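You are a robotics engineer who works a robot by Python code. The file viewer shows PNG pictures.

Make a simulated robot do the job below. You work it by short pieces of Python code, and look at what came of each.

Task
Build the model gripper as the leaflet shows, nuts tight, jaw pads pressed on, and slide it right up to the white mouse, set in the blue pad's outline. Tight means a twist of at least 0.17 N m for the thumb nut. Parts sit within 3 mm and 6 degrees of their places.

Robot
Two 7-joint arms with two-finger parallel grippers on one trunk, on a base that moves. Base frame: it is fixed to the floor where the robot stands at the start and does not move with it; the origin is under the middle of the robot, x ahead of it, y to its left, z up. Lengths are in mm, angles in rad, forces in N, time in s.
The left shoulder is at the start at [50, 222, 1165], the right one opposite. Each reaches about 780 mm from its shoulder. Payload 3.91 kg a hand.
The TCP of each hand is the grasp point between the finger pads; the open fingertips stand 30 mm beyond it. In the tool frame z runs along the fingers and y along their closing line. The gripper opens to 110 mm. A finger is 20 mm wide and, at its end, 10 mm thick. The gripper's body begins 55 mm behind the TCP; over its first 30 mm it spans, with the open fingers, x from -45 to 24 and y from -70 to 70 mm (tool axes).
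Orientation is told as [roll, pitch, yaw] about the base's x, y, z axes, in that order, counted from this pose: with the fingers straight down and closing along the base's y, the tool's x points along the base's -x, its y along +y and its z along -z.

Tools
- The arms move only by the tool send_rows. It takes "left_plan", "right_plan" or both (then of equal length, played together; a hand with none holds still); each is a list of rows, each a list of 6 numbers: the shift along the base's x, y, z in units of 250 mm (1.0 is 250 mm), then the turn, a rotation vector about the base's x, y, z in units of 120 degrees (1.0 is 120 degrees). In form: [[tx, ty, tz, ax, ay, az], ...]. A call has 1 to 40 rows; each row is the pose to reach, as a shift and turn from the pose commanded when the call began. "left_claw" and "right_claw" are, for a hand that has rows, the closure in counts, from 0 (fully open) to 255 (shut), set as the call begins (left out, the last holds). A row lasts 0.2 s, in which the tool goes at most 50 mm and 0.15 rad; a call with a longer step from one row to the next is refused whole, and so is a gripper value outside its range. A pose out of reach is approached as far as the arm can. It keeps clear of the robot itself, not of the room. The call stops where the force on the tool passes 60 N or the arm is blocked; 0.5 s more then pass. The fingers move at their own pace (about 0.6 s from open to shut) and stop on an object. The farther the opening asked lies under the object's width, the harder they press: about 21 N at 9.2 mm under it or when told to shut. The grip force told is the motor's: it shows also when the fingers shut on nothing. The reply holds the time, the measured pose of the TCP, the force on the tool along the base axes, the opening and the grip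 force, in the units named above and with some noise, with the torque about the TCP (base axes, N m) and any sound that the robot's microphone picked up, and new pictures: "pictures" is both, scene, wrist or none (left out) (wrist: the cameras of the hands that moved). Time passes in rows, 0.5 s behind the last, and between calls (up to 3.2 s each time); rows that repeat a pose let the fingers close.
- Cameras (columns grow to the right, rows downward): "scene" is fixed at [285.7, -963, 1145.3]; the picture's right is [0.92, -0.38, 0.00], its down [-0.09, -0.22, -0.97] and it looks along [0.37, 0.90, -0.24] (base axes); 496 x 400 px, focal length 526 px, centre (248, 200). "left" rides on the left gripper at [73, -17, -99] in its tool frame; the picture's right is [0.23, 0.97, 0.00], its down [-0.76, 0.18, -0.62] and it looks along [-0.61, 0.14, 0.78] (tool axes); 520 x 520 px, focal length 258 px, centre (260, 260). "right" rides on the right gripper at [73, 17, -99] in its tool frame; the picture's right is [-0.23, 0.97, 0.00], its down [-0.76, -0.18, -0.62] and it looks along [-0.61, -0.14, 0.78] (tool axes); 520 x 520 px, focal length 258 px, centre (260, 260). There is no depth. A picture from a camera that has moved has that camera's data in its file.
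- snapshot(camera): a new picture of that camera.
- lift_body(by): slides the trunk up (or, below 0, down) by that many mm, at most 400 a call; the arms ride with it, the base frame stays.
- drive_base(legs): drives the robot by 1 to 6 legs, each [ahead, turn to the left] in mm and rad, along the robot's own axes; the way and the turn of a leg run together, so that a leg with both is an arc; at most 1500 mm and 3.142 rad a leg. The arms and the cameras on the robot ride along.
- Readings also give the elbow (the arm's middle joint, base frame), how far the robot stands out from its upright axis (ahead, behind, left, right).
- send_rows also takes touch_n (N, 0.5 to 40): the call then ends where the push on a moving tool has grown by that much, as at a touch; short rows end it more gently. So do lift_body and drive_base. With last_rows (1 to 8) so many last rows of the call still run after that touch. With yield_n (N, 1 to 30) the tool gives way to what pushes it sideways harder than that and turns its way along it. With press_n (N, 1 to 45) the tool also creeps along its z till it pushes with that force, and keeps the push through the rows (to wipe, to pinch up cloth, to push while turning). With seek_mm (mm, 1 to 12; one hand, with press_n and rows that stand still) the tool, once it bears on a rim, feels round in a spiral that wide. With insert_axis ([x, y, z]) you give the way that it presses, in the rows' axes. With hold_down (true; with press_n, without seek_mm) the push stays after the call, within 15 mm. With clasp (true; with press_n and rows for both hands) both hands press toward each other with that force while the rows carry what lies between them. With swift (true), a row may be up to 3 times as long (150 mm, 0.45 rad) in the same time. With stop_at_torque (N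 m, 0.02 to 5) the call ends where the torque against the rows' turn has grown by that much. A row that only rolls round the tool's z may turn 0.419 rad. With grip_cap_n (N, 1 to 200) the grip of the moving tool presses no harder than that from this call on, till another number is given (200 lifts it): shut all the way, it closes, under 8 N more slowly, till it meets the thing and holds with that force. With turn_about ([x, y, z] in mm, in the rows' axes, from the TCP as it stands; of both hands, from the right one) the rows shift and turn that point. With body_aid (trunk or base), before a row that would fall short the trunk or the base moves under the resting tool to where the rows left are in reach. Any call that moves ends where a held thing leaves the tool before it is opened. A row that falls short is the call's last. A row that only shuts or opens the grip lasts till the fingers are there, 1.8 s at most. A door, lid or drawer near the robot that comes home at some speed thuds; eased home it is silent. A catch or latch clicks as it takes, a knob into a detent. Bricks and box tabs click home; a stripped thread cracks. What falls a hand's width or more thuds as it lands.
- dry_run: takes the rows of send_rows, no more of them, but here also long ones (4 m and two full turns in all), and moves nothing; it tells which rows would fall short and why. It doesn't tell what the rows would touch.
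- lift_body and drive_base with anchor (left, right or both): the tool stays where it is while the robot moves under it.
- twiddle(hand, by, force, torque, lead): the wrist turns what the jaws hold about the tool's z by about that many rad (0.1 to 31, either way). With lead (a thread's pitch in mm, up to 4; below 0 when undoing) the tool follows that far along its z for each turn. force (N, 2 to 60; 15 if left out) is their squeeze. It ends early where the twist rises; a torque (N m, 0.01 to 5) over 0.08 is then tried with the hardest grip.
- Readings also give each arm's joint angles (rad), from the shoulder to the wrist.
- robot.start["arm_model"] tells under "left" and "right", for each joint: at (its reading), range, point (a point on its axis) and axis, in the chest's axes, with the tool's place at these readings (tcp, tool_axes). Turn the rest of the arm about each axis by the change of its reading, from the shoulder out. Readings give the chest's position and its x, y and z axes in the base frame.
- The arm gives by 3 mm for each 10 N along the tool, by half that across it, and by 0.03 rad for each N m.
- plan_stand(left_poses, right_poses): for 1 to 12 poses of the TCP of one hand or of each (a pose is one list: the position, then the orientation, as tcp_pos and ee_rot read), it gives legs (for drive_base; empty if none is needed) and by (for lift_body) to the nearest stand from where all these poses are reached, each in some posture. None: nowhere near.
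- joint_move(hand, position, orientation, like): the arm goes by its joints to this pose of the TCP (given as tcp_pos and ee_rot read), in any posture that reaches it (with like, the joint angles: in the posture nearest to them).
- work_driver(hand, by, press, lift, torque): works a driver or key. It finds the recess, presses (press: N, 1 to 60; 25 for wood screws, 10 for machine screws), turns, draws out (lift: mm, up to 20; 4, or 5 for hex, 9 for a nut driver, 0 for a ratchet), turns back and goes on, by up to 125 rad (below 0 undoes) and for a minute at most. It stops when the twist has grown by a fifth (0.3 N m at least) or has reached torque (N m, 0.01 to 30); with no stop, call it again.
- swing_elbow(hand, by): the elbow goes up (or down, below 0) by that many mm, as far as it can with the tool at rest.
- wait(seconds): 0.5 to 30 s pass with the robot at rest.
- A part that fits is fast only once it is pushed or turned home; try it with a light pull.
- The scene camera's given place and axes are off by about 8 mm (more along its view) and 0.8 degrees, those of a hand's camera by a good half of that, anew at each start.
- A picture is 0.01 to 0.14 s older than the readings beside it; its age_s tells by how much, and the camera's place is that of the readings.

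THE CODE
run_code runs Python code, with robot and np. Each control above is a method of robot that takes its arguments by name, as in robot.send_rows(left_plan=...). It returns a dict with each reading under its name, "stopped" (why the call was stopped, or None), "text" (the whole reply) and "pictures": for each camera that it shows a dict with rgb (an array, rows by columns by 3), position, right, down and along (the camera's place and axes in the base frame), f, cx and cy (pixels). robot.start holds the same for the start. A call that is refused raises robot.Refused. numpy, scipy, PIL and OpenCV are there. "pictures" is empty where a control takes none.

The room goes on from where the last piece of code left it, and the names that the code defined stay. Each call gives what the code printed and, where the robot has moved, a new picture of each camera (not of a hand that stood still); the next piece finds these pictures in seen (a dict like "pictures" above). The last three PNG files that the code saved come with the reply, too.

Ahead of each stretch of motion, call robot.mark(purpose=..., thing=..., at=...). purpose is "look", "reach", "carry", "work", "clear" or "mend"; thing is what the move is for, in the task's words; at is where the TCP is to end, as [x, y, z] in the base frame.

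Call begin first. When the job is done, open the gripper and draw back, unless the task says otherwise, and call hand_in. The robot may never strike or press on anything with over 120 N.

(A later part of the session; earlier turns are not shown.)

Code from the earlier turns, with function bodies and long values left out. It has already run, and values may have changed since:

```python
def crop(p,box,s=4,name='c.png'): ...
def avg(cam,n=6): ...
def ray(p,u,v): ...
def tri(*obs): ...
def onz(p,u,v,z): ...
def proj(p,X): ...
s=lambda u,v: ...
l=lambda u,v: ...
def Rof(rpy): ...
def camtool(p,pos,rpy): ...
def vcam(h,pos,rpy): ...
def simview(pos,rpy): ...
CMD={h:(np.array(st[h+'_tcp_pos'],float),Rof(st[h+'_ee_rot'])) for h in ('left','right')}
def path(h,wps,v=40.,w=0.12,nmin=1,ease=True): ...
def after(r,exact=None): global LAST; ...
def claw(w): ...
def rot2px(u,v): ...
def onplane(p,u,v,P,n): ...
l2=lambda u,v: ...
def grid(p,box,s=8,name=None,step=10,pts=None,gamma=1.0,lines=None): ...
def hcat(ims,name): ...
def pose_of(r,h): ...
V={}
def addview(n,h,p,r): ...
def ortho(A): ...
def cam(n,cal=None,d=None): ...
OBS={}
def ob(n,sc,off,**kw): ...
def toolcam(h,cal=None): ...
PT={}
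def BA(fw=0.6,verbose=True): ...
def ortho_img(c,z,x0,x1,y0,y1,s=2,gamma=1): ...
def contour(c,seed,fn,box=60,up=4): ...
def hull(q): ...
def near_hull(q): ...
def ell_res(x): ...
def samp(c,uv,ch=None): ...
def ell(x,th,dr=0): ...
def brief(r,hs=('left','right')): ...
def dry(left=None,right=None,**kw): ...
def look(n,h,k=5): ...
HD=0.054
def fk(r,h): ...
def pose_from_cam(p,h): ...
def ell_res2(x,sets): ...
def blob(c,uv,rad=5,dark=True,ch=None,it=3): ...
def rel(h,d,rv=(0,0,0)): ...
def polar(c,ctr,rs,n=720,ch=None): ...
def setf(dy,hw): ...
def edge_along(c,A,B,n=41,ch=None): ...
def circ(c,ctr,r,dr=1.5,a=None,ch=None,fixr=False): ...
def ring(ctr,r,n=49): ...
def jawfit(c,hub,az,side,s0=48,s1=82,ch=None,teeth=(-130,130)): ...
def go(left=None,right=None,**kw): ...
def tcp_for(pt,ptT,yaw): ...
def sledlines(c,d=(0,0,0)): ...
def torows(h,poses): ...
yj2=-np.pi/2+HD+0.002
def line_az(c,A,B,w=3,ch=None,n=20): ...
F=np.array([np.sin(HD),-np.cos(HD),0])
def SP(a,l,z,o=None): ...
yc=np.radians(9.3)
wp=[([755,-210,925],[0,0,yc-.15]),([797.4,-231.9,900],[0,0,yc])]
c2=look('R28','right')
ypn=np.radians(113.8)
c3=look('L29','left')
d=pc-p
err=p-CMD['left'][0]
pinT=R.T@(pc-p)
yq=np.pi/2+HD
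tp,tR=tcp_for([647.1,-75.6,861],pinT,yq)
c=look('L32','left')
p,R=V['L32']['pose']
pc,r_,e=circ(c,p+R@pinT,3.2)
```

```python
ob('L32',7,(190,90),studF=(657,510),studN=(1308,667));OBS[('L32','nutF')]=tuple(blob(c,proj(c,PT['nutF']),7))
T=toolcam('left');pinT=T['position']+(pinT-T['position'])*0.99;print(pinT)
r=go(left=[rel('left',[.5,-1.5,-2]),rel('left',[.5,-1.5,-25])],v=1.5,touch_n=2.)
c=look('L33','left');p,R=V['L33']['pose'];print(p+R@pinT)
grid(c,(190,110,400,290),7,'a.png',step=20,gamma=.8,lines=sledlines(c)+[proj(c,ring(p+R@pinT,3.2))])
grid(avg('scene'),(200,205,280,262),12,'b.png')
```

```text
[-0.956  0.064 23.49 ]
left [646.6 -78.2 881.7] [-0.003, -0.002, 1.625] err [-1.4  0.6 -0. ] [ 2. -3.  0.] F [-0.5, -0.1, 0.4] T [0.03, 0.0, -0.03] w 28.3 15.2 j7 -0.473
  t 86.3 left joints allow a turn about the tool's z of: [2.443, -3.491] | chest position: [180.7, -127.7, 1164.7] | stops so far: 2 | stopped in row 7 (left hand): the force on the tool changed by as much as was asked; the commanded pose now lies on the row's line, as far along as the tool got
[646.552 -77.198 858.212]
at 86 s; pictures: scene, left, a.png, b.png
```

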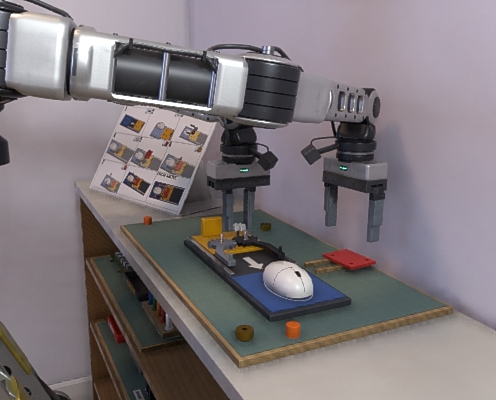

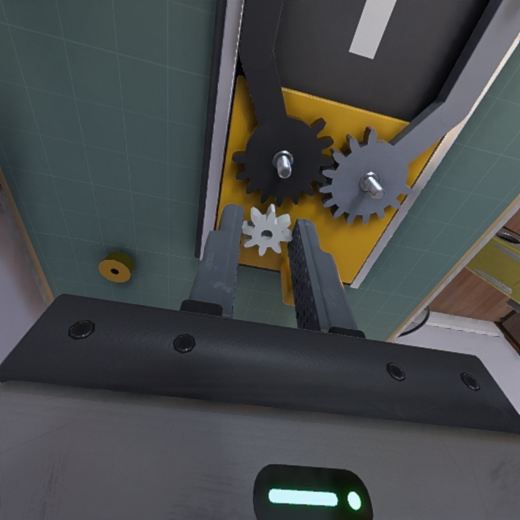

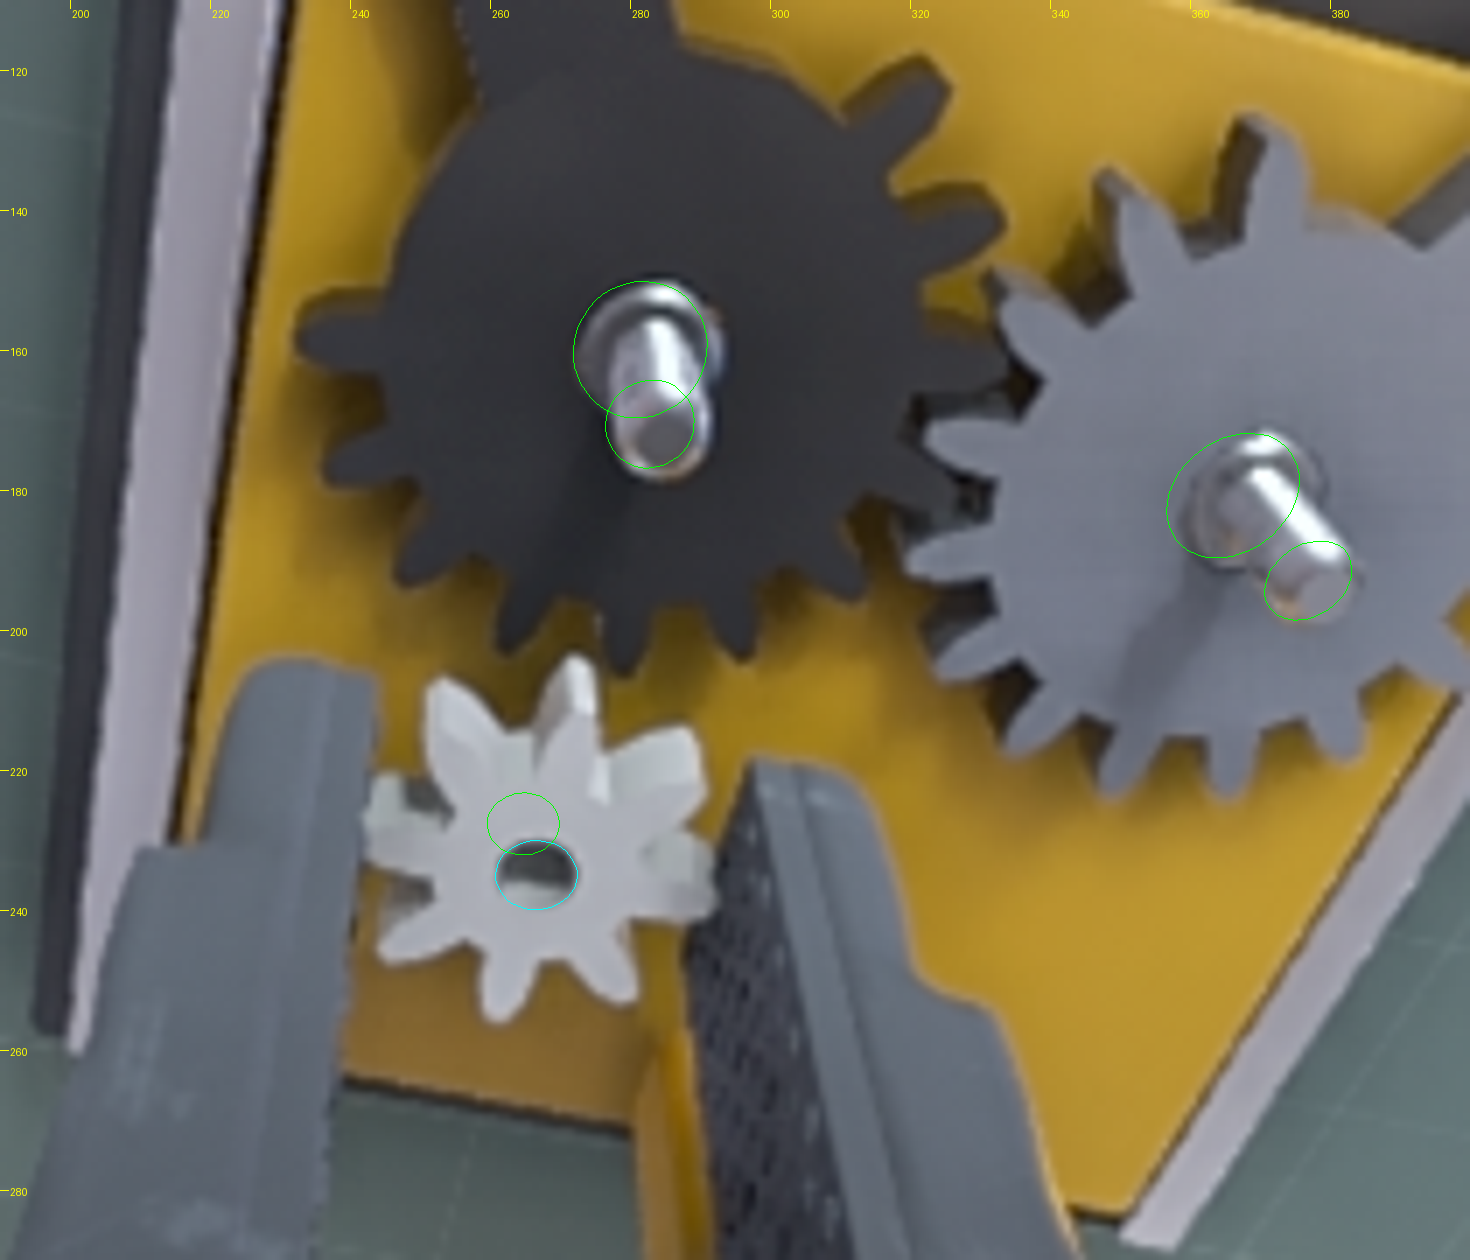

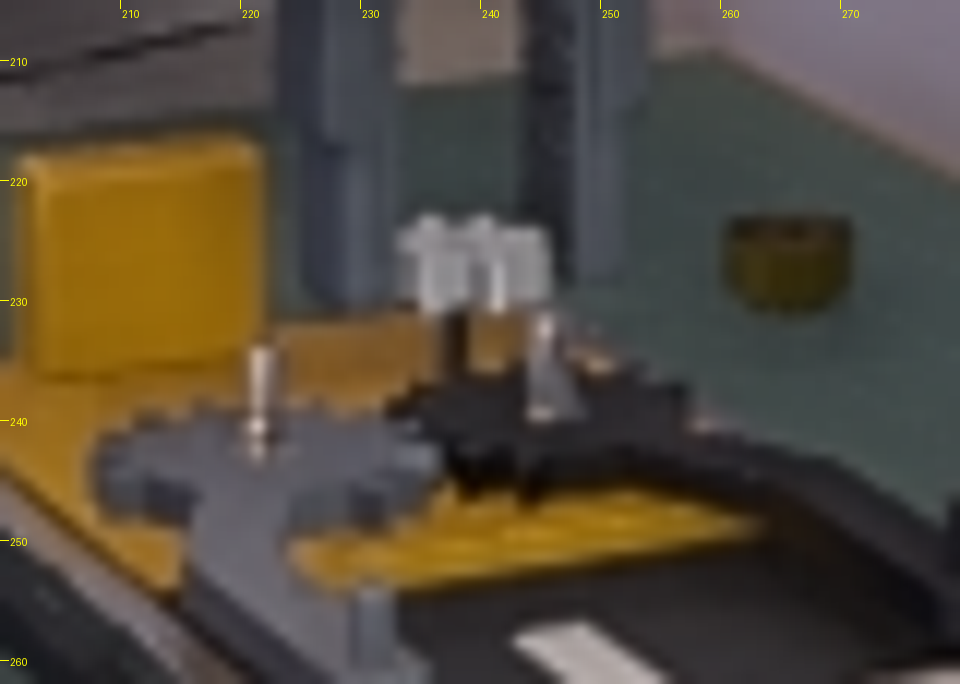

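```python
ob('L33',7,(190,110),studF=(664,439),studN=(1324,589))
sF=onz(c,*OBS[('L33','studF')],854.9);sN=onz(c,*OBS[('L33','studN')],854.9);hc=onz(c,*proj(c,p+R@pinT),856.6)
print(sF,sN,np.linalg.norm(sF-sN),np.degrees(np.arctan2(*(sF-sN)[1::-1])))
pin_=sF-36.2*F;d=pin_-hc;print(pin_,hc,d)
r=go(left=[rel('left',[d[0],d[1],0])],nmin=6,ease=False,hold=4,press_n=1.5)
c=look('L34','left');p,R=V['L34']['pose'];print(p+R@pinT)
grid(c,(230,130,400,270),8,'a.png',step=20,gamma=.8,lines=sledlines(c)+[proj(c,ring(p+R@pinT,3.2))])
```

```text
[ 647.902 -111.483  854.9  ] [ 598.864 -114.536  854.9  ] 49.1336632164136 3.5626393429507504
[645.948 -75.335 854.9  ] [646.229 -76.198 856.6  ] [-0.281  0.863 -1.7  ]
left [647.2 -77.3 878.6] [-0.003, -0.002, 1.623] err [0. 0. 0.] [0. 0. 0.] F [-0.1, 0.5, 0.4] T [0.02, -0.01, 0.02] w 28.3 14.4 j7 -0.473
  t 88.7 left_mean force: [-0.11, 0.14, -0.02] | right_mean force: [0.06, -0.08, 0.02] | left joints allow a turn about the tool's z of: [2.443, -3.491] | chest position: [180.8, -127.6, 1164.7] | stops so far: 2
[647.154 -76.298 855.112]
at 89 s; pictures: scene, a.png
```

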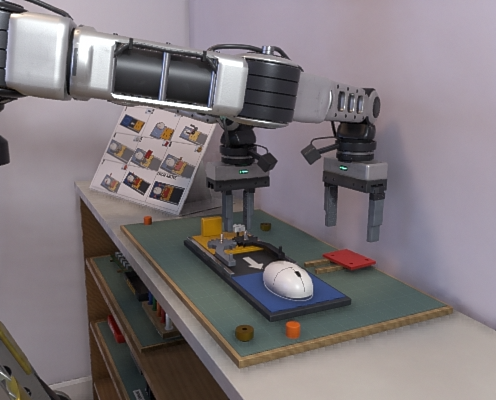

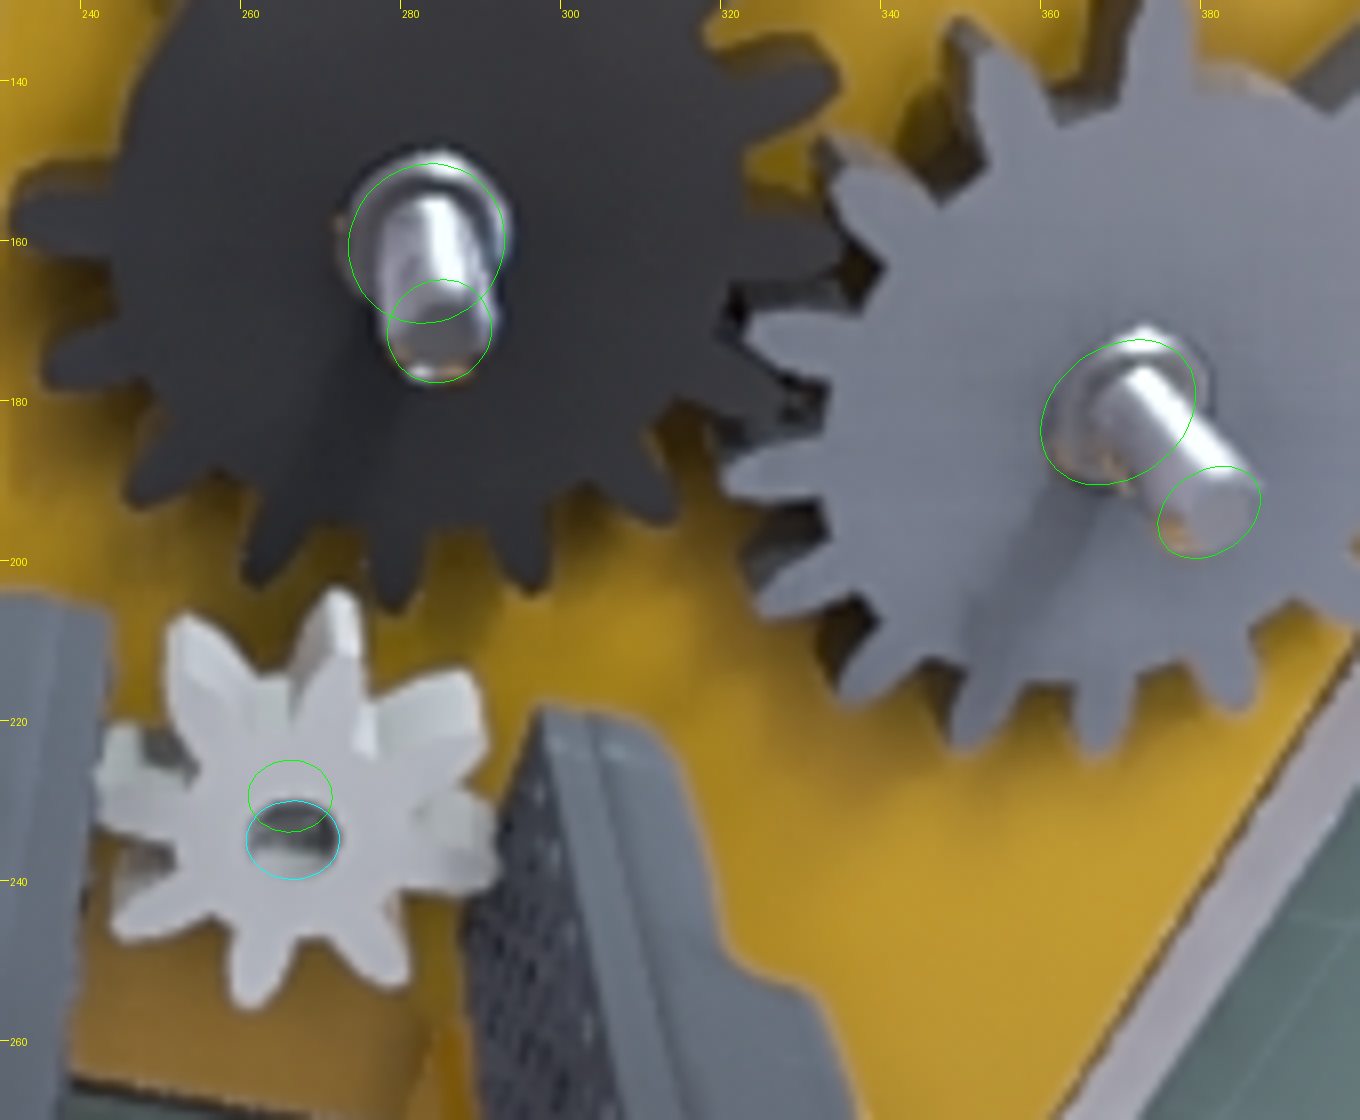

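```python
r=go(left=[rel('left',[0,0,-19])],v=2,touch_n=3.)
c=look('L35','left');p,R=V['L35']['pose'];print(p+R@pinT)
hcat([grid(c,(210,150,340,280),7,step=20,gamma=.8),grid(avg('scene'),(205,210,275,267),10)],'b.png')
```

```text
left [645.8 -77.2 873.4] [-0.006, -0.006, 1.626] err [-1.4  0.1 -0. ] [ 4. -3.  3.] F [2.1, 1.7, -0.9] T [0.03, -0.03, -0.02] w 28.3 14.8 j7 -0.466
  t 90.1 left joints allow a turn about the tool's z of: [2.443, -3.491] | chest position: [180.9, -127.6, 1164.7] | stops so far: 2 | stopped in row 4 (left hand): the force on the tool changed by as much as was asked; the commanded pose now lies on the row's line, as far along as the tool got
[645.816 -76.1   849.916]
at 90 s; pictures: scene, left, b.png
```

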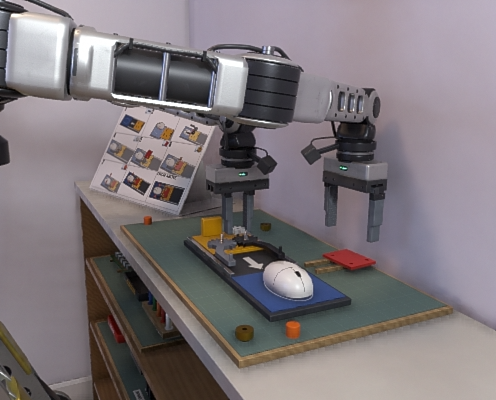

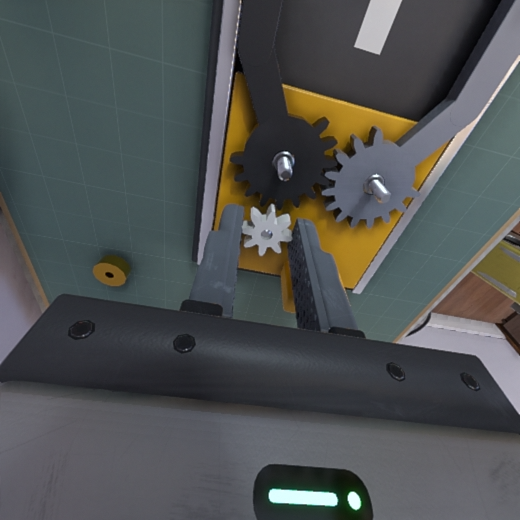

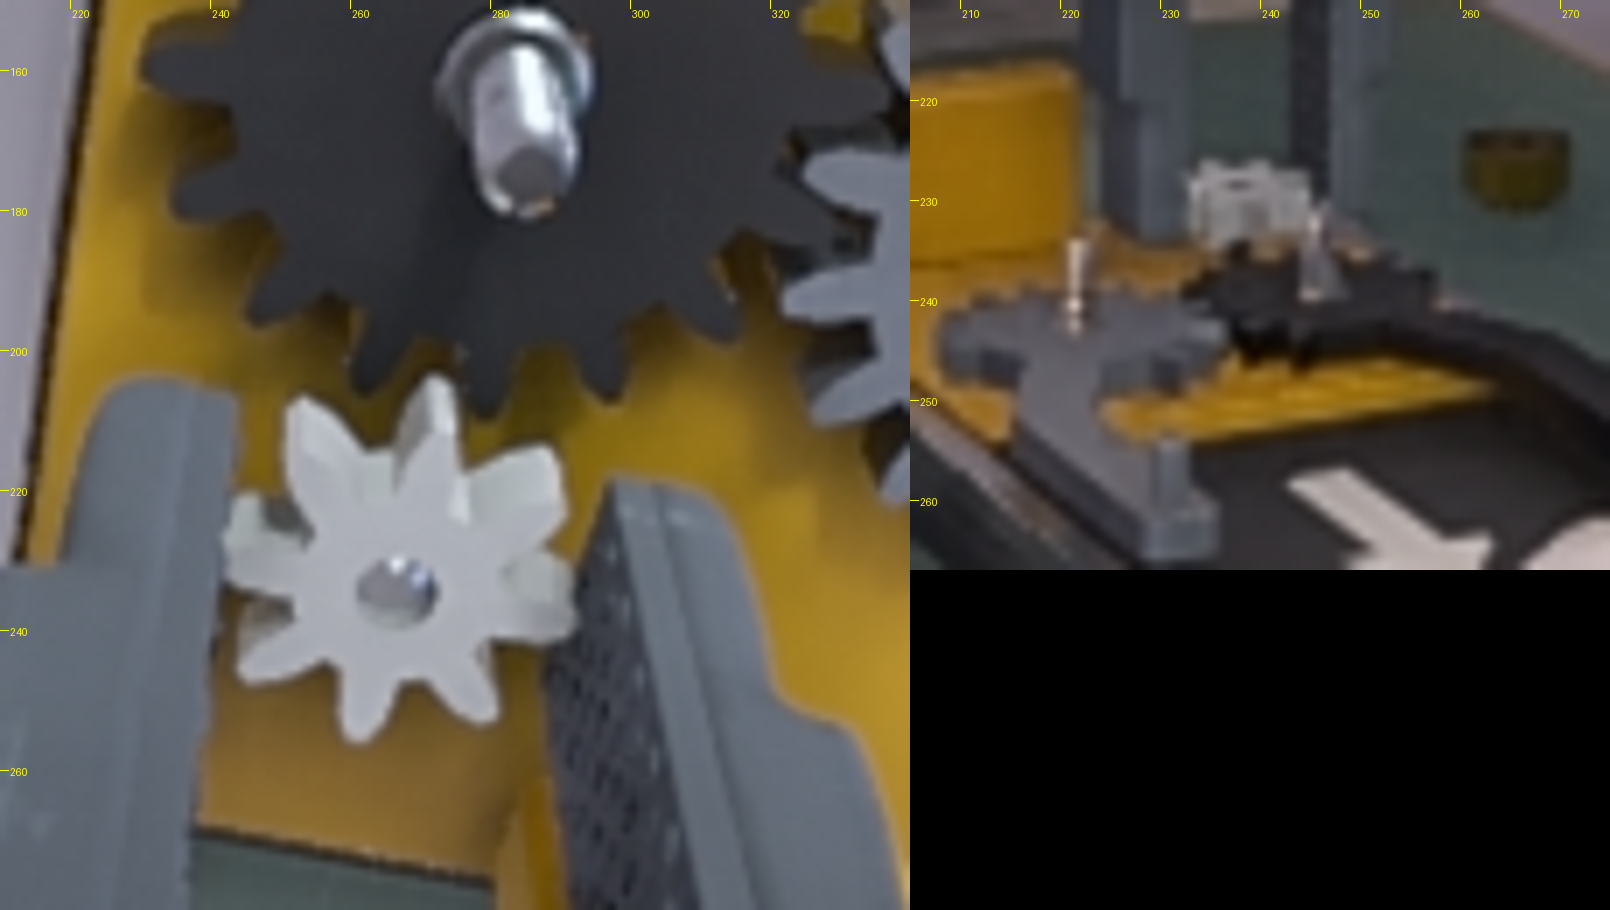

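```python
r=go(left=[rel('left',[.4,.3,-2]),rel('left',[.4,.3,-13])],v=2,touch_n=5.)
c=look('L36','left');p,R=V['L36']['pose'];print(p+R@pinT)
hcat([grid(c,(210,150,340,280),7,step=20,gamma=.8),grid(avg('scene'),(205,210,275,267),10)],'b.png')
```

```text
left [646.8 -78.  862.4] [-0.005, -0.003, 1.625] err [-0.8 -1.   2. ] [ 1. -2.  2.] F [0.1, 0.6, 0.6] T [0.0, -0.02, 0.02] w 28.3 14.3 j7 -0.476
  t 91.8 left joints allow a turn about the tool's z of: [2.443, -3.491] | chest position: [180.6, -127.6, 1164.8] | stops so far: 2
[646.798 -76.972 838.913]
at 92 s; pictures: scene, left, b.png
```

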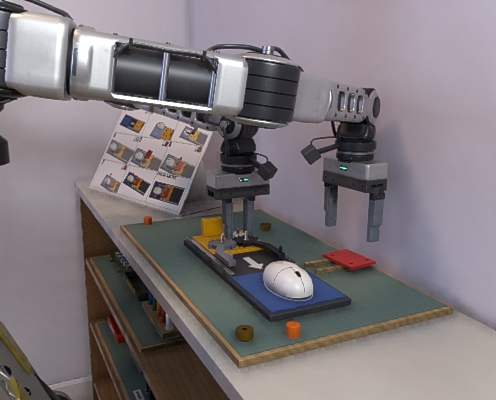

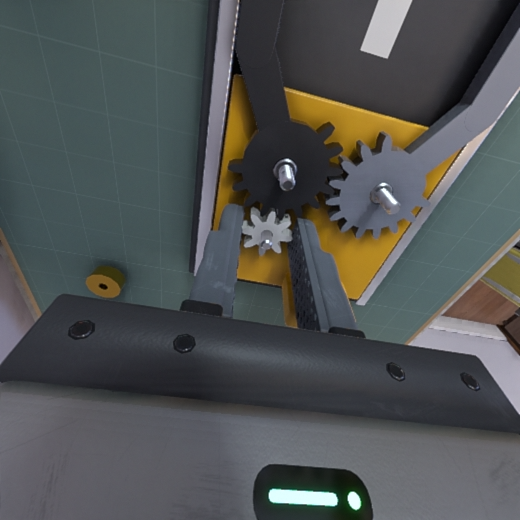

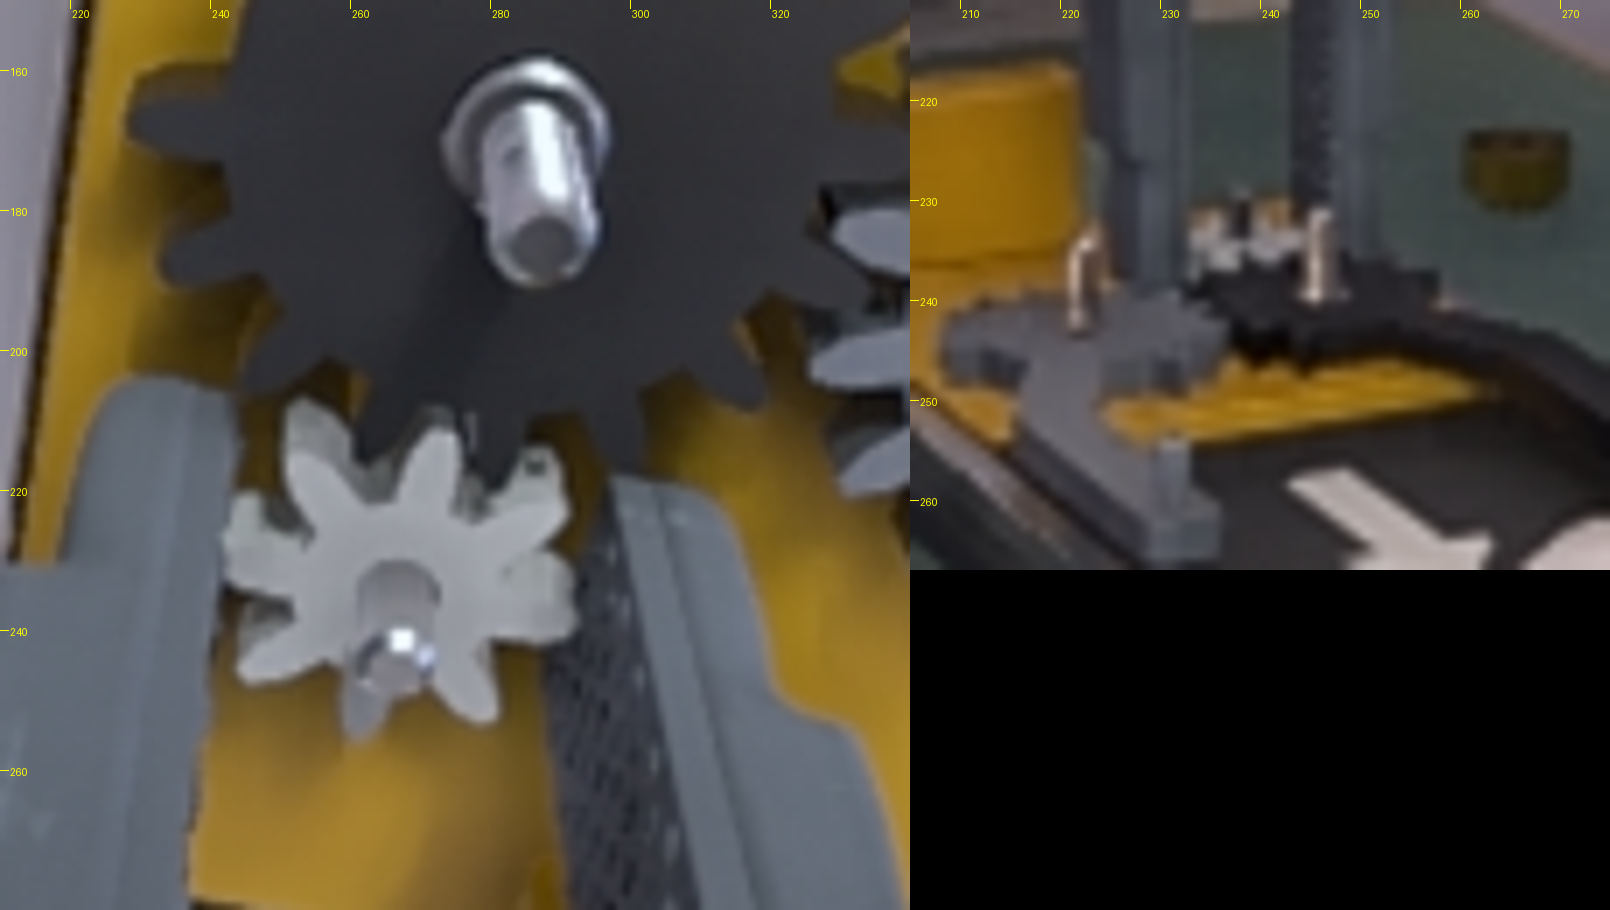

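```python
ob('L36',7,(210,150),studF=(545,248),pin=(396,672))
robot.mark(purpose='clear',thing='pinion',at=[647,-77,915])
r=go(left=[rel('left',[0,0,1.])],lw=34.5)
yn=4.4
wp=[rel('left',[0,0,45]),([665,-45,930],[0,0,2.5]),([745.3,9.4,925],[0,0,yn])]
if dry(left=wp,w=.145,v=25):
    r=go(left=wp[:1],v=25);c1=look('L37','left')
    robot.mark(purpose='reach',thing='thumb nut',at=[745,9,925])
    r=go(left=wp[1:],w=.145,lw=40);c2=look('L38','left')
    robot.mark(purpose='reach',thing='cover',at=[798,-231,850])
    r=go(right=[rel('right',[.3,-.2,-30],[.003,0,0]),rel('right',[.3,-.2,-50.5],[.003,0,0])],v=12)
    c=look('R39','right');p,R=V['R39']['pose']
    H={k:circ(c,PT[k],3.45,ch=[1,0,0]) for k in ('cG','cB','cP')};print(H,np.linalg.norm(H['cG'][0]-H['cB'][0]),np.linalg.norm(H['cP'][0]-H['cB'][0]))
    print({k:R.T@(v[0]-p) for k,v in H.items()})
    hcat([grid(c,(150,110,400,290),4,step=20),grid(avg('scene'),(315,225,395,285),8)],'a.png')
    grid(c1,(190,60,420,260),6,'b.png',step=20,gamma=.8)
```

```text
left [646.7 -78.2 862.3] [-0.005, -0.003, 1.625] err [-0.9 -1.2  0.9] [ 1. -2.  2.] F [0.1, -0.2, -0.3] T [-0.03, -0.02, -0.03] w 34.2 0.0 j7 -0.476
  t 92.4 left joints allow a turn about the tool's z of: [2.443, -3.491] | chest position: [180.7, -127.7, 1164.7] | stops so far: 2
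22 every row is in reach
left [645.7 -77.  908.9] [-0.004, -0.003, 1.627] err [-1.9  0.   2.5] [ 1. -1.  4.] F [0.0, 0.3, 1.5] T [-0.02, -0.01, 0.01] w 34.2 0.2 j7 -0.456
  t 93.6 left joints allow a turn about the tool's z of: [2.443, -3.491] | chest position: [180.8, -127.7, 1164.7] | stops so far: 2
left [745.1   9.6 926.3] [-0.004, 0.0, -1.88] err [-0.2  0.2  1.3] [1. 4. 3.] F [-0.1, 0.2, 0.8] T [-0.01, 0.0, -0.03] w 40.7 0.1 j7 1.817
  t 98.3 left joints allow a turn about the tool's z of: [4.712, -1.047] | chest position: [180.8, -127.7, 1164.7] | stops so far: 2
right [ 798.8 -232.4  850.7] [-0.005, 0.0, 0.161] err [ 1.1 -0.3  1.2] [-8. -1. -1.] F [0.0, -0.1, -0.2] T [-0.01, -0.03, -0.01] w 96.6 0.0 j7 -2.723
  t 99.9 right joints allow a turn about the tool's z of: [5.76, -0.175] | chest position: [180.8, -127.7, 1164.7] | stops so far: 2
{'cG': (array([ 777.162, -210.564,  823.544]), np.float64(3.551555351275669), np.float64(0.04105148707980666)), 'cB': (array([ 785.068, -258.893,  823.575]), np.float64(3.5542971511833827), np.float64(0.041677909895099896)), 'cP': (array([ 821.492, -252.809,  823.567]), np.float64(3.5223603437833653), np.float64(0.058495161425207165))} 48.971150753222744 36.9290392355517
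{'cG': array([17.858, 25.157, 27.031]), 'cB': array([ 17.802, -23.813,  27.245]), 'cP': array([-19.127, -23.647,  27.252])}
at 100 s; pictures: scene, right, left, a.png, b.png
```

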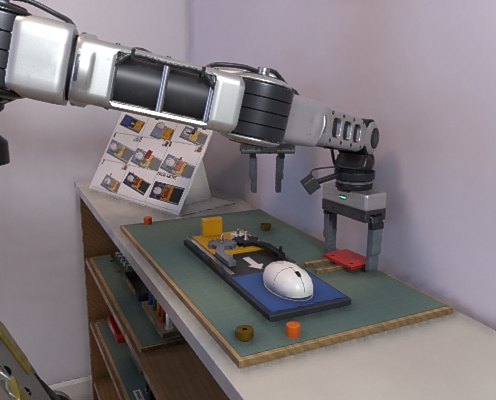

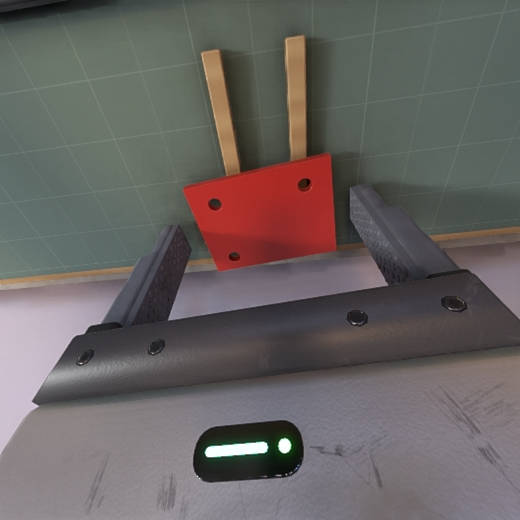

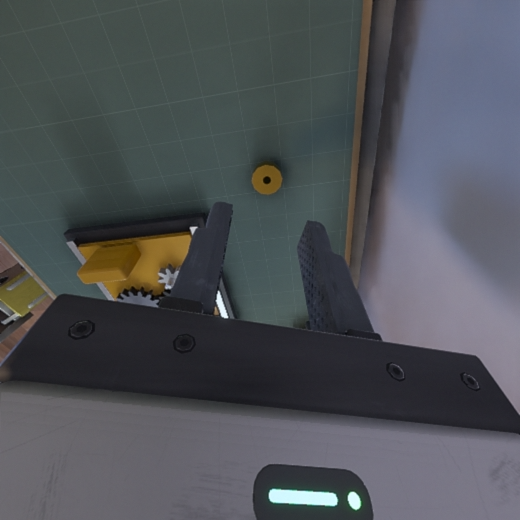

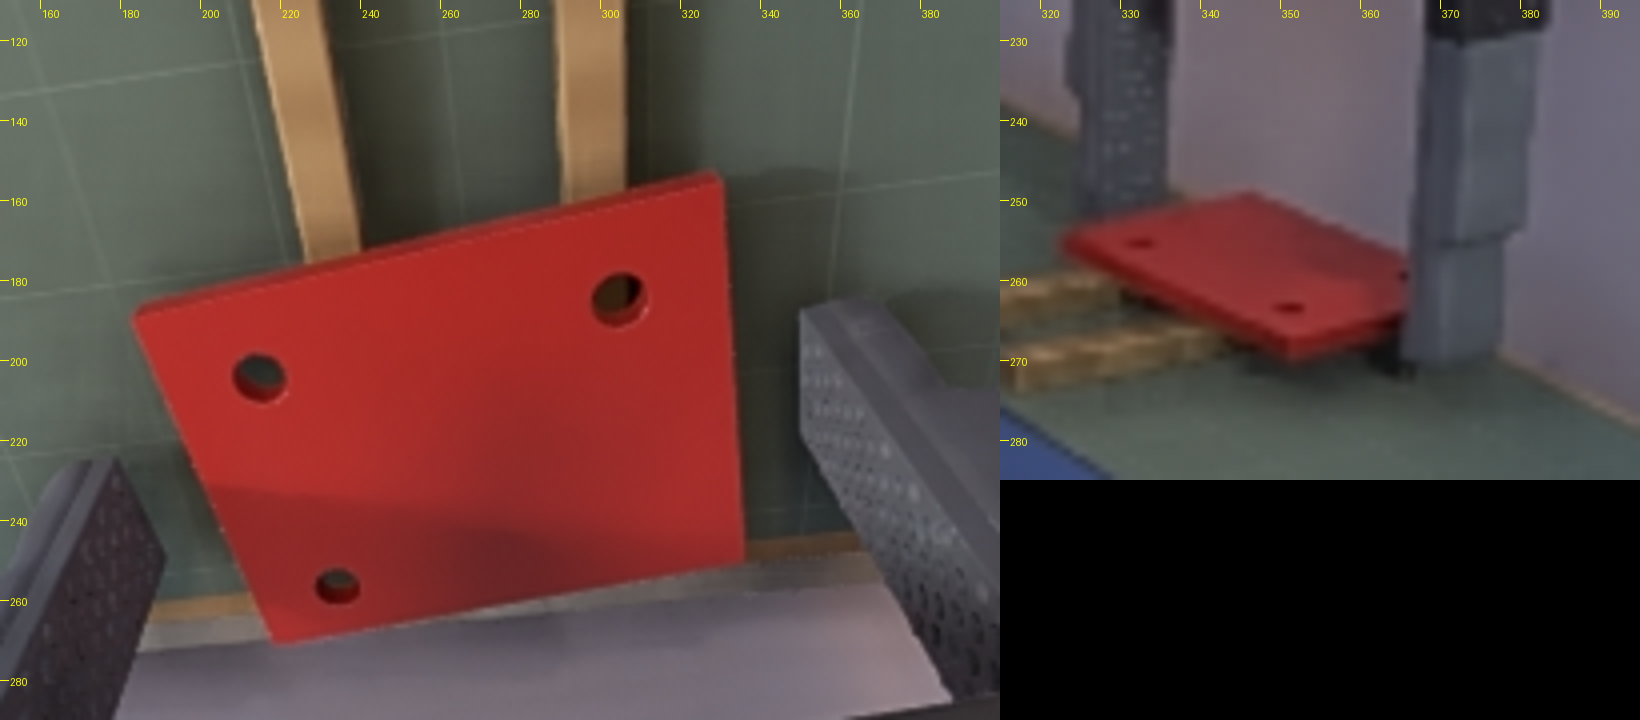

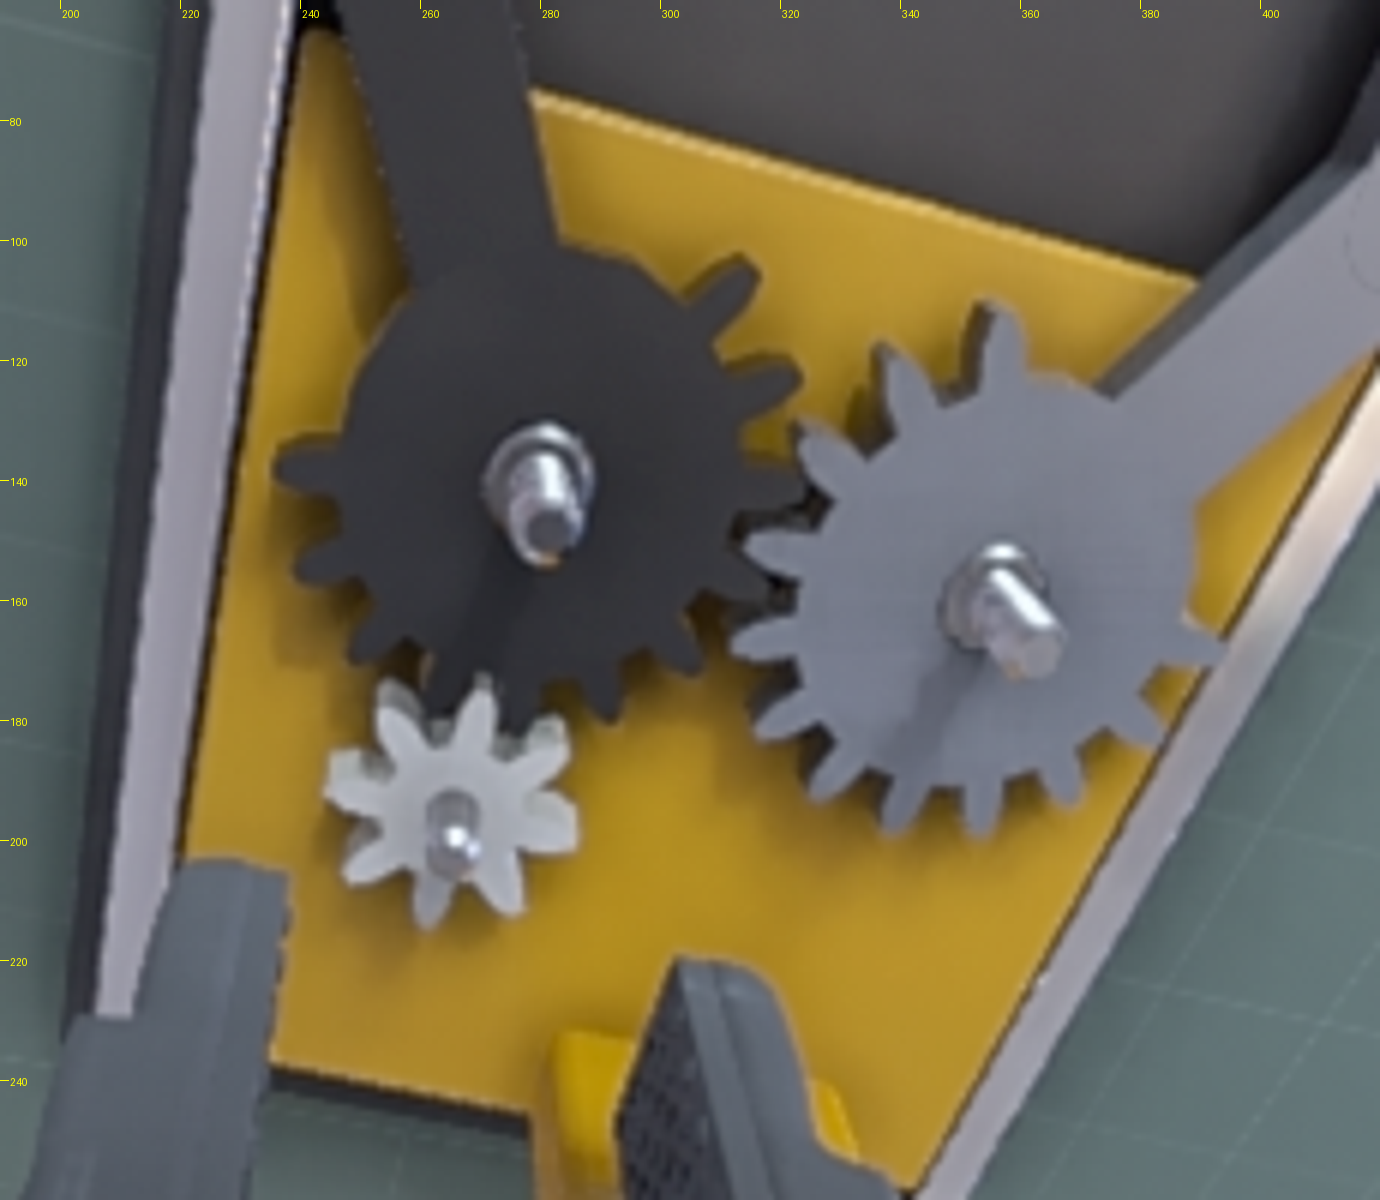

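```python
ob('L37',6,(190,60),studF=(549,530),studN=(1035,652),pin=(452,858))
for k in H: OBS[('R39',k)]=tuple(proj(c,H[k][0]))
c2=cam('R28')
for k in H: OBS[('R28',k)]=tuple(proj(c2,circ(c2,PT[k],3.45,ch=[1,0,0])[0]))
OBS[('L38','nutF')]=tuple(blob(cam('L38'),(267,180),7))
r=go(right=[rel('right',[0,.5,-.8])],rw=0,grip_cap_n=16,hold=5)
c=look('R40','right');p,R=V['R40']['pose']
H={k:circ(c,PT[k],3.45,ch=[1,0,0]) for k in ('cG','cB','cP')};print(np.linalg.norm(H['cG'][0]-H['cB'][0]),np.linalg.norm(H['cP'][0]-H['cB'][0]))
HT={k:R.T@(v[0]-p) for k,v in H.items()};print(HT)
yc2=np.pi/2+HD-2*np.pi
tp,tR=tcp_for(SP(0,0,864.5),(HT['cG']+HT['cB'])/2,yc2);print(tp)
wp1=[([796,-232,885],[0,0,yc]),([730,-232,930],[0,0,-.9]),([670,-205,930],[0,0,-2.6])]
wp2=[(tp+[3,-14,32],[0,0,yc2+.2]),(tp+[0,0,15],tR),(tp,tR)]
dry(right=wp1+wp2,w=.148,v=35)
```

```text
right [ 799.8 -230.   849.1] [-0.005, 0.0, 0.161] err [2.1 1.6 0.4] [-8. -1. -1.] F [0.1, -0.2, -0.7] T [0.02, 0.02, 0.0] w 75.1 14.2 j7 -2.726
  t 101.8 left_mean force: [-0.12, -0.14, -0.29] | right_mean force: [0.04, 0.14, 0.18] | right joints allow a turn about the tool's z of: [5.76, -0.175] | chest position: [180.8, -127.7, 1164.7] | stops so far: 2
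48.78751422739063 36.80850689175843
{'cG': array([18.527, 24.101, 25.436]), 'cB': array([ 18.581, -24.686,  25.649]), 'cP': array([-18.228, -24.586,  25.656])}
[623.405 -94.915 890.042]
36 every row is in reach
at 102 s; pictures: scene, right
```

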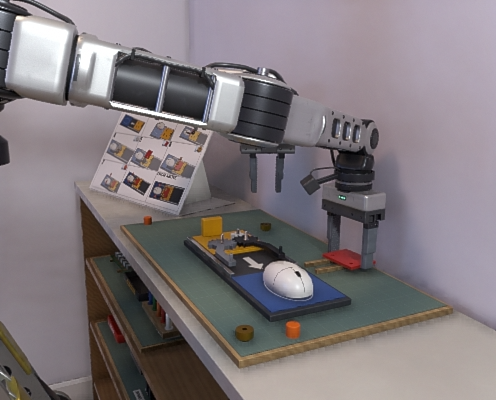

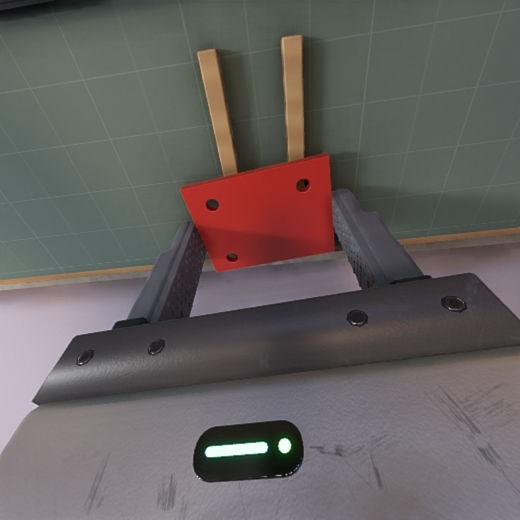

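```python
robot.mark(purpose='carry',thing='cover',at=[float(tp[0]),float(tp[1]),870.])
r=go(right=wp1+wp2,w=.148,v=35,hold=1)
def cover_look(n):
    c=look(n,'right');p,R=V[n]['pose']
    H={k:circ(c,p+R@HT[k],3.5,dr=1.,ch=[1,-1,0]) for k in HT};print({k:((R.T@(v[0]-p)).round(2),round(v[1],2)) for k,v in H.items()});print('holes',{k:(p+R@HT[k]).round(2) for k in HT})
    grid(c,(160,100,380,280),7,'a.png',step=20,gamma=.8,lines=sledlines(c)+[proj(c,ring(p+R@HT[k],3.5)) for k in HT])
    grid(avg('scene'),(195,205,280,267),12,'b.png');return c,p,R
c,p,R=cover_look('R41')
```

```text
right [623.9 -91.5 890.4] [-0.008, -0.004, 1.623] err [0.5 3.4 0.4] [ 4. -8. -2.] F [0.3, 0.5, 0.1] T [0.0, -0.01, -0.01] w 75.1 14.1 j7 2.876
  t 109.4 right joints allow a turn about the tool's z of: [0.175, -5.934] | chest position: [180.8, -127.8, 1164.4] | stops so far: 2
{'cG': (array([18.56, 24.41, 25.43]), np.float64(3.46)), 'cB': (array([ 18.42, -24.65,  25.65]), np.float64(3.52)), 'cP': (array([-18.14, -24.48,  25.66]), np.float64(3.45))}
holes {'cG': array([ 601.  , -111.15,  864.7 ]), 'cB': array([ 649.72, -108.65,  864.87]), 'cP': array([647.7 , -71.9 , 865.01])}
at 109 s; pictures: scene, right, a.png, b.png
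```

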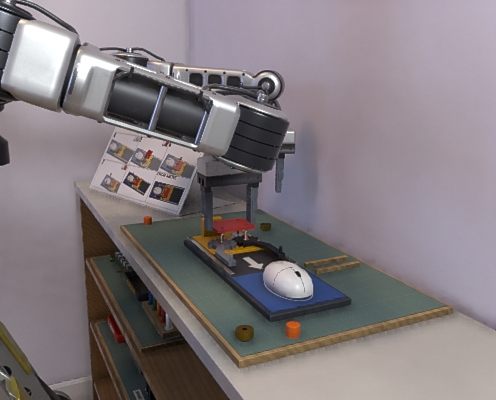

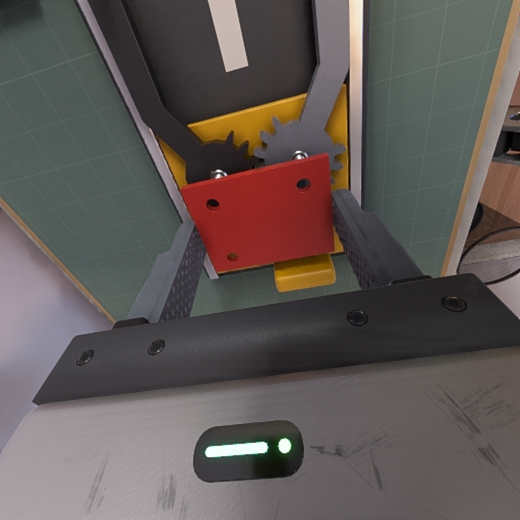

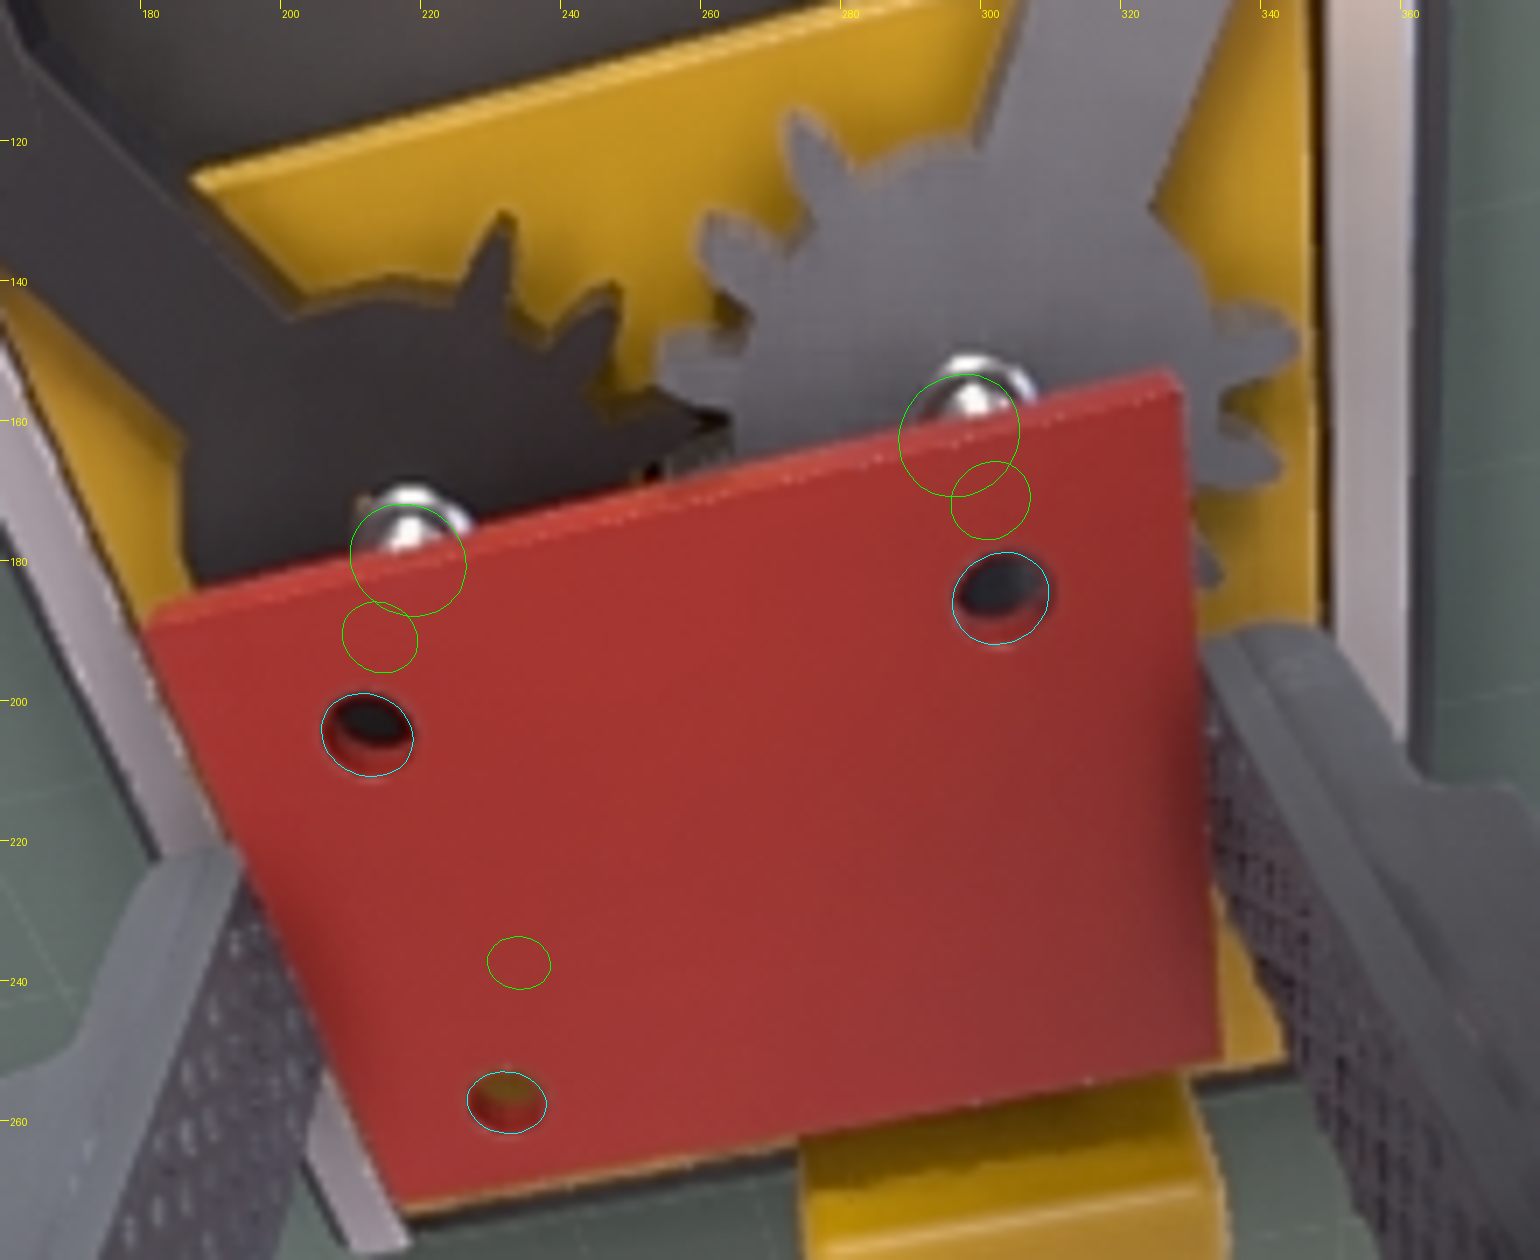

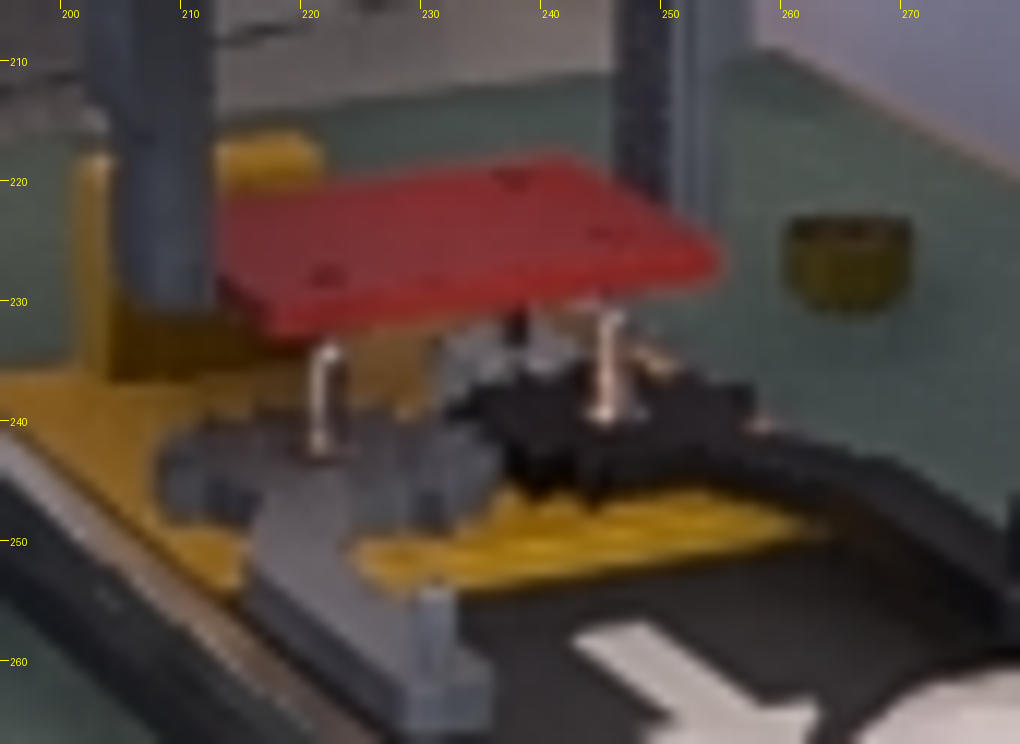

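```python
r=go(right=[rel('right',[-.9,-4.2,-1.5],[0,0,.002]),rel('right',[-.9,-4.2,-23],[0,0,.002])],v=1.5,touch_n=2.)
c,p,R=cover_look('R42')
```

```text
right [623.5 -98.2 885.5] [-0.006, -0.004, 1.624] err [1.  0.9 0. ] [ 4. -6. -3.] F [0.0, -1.0, 0.1] T [-0.01, 0.01, -0.01] w 75.1 14.1 j7 2.869
  t 111.4 right joints allow a turn about the tool's z of: [0.175, -5.934] | chest position: [180.7, -127.7, 1164.4] | stops so far: 2 | stopped in row 7 (right hand): the force on the tool changed by as much as was asked; the commanded pose now lies on the row's line, as far along as the tool got
{'cG': (array([18.47, 24.27, 25.44]), np.float64(3.56)), 'cB': (array([ 18.48, -24.58,  25.65]), np.float64(3.53)), 'cP': (array([-18.28, -24.53,  25.66]), np.float64(3.5))}
holes {'cG': array([ 600.57, -117.87,  859.85]), 'cB': array([ 649.29, -115.33,  859.93]), 'cP': array([647.23, -78.58, 860.06])}
at 111 s; pictures: scene, right, a.png, b.png
```

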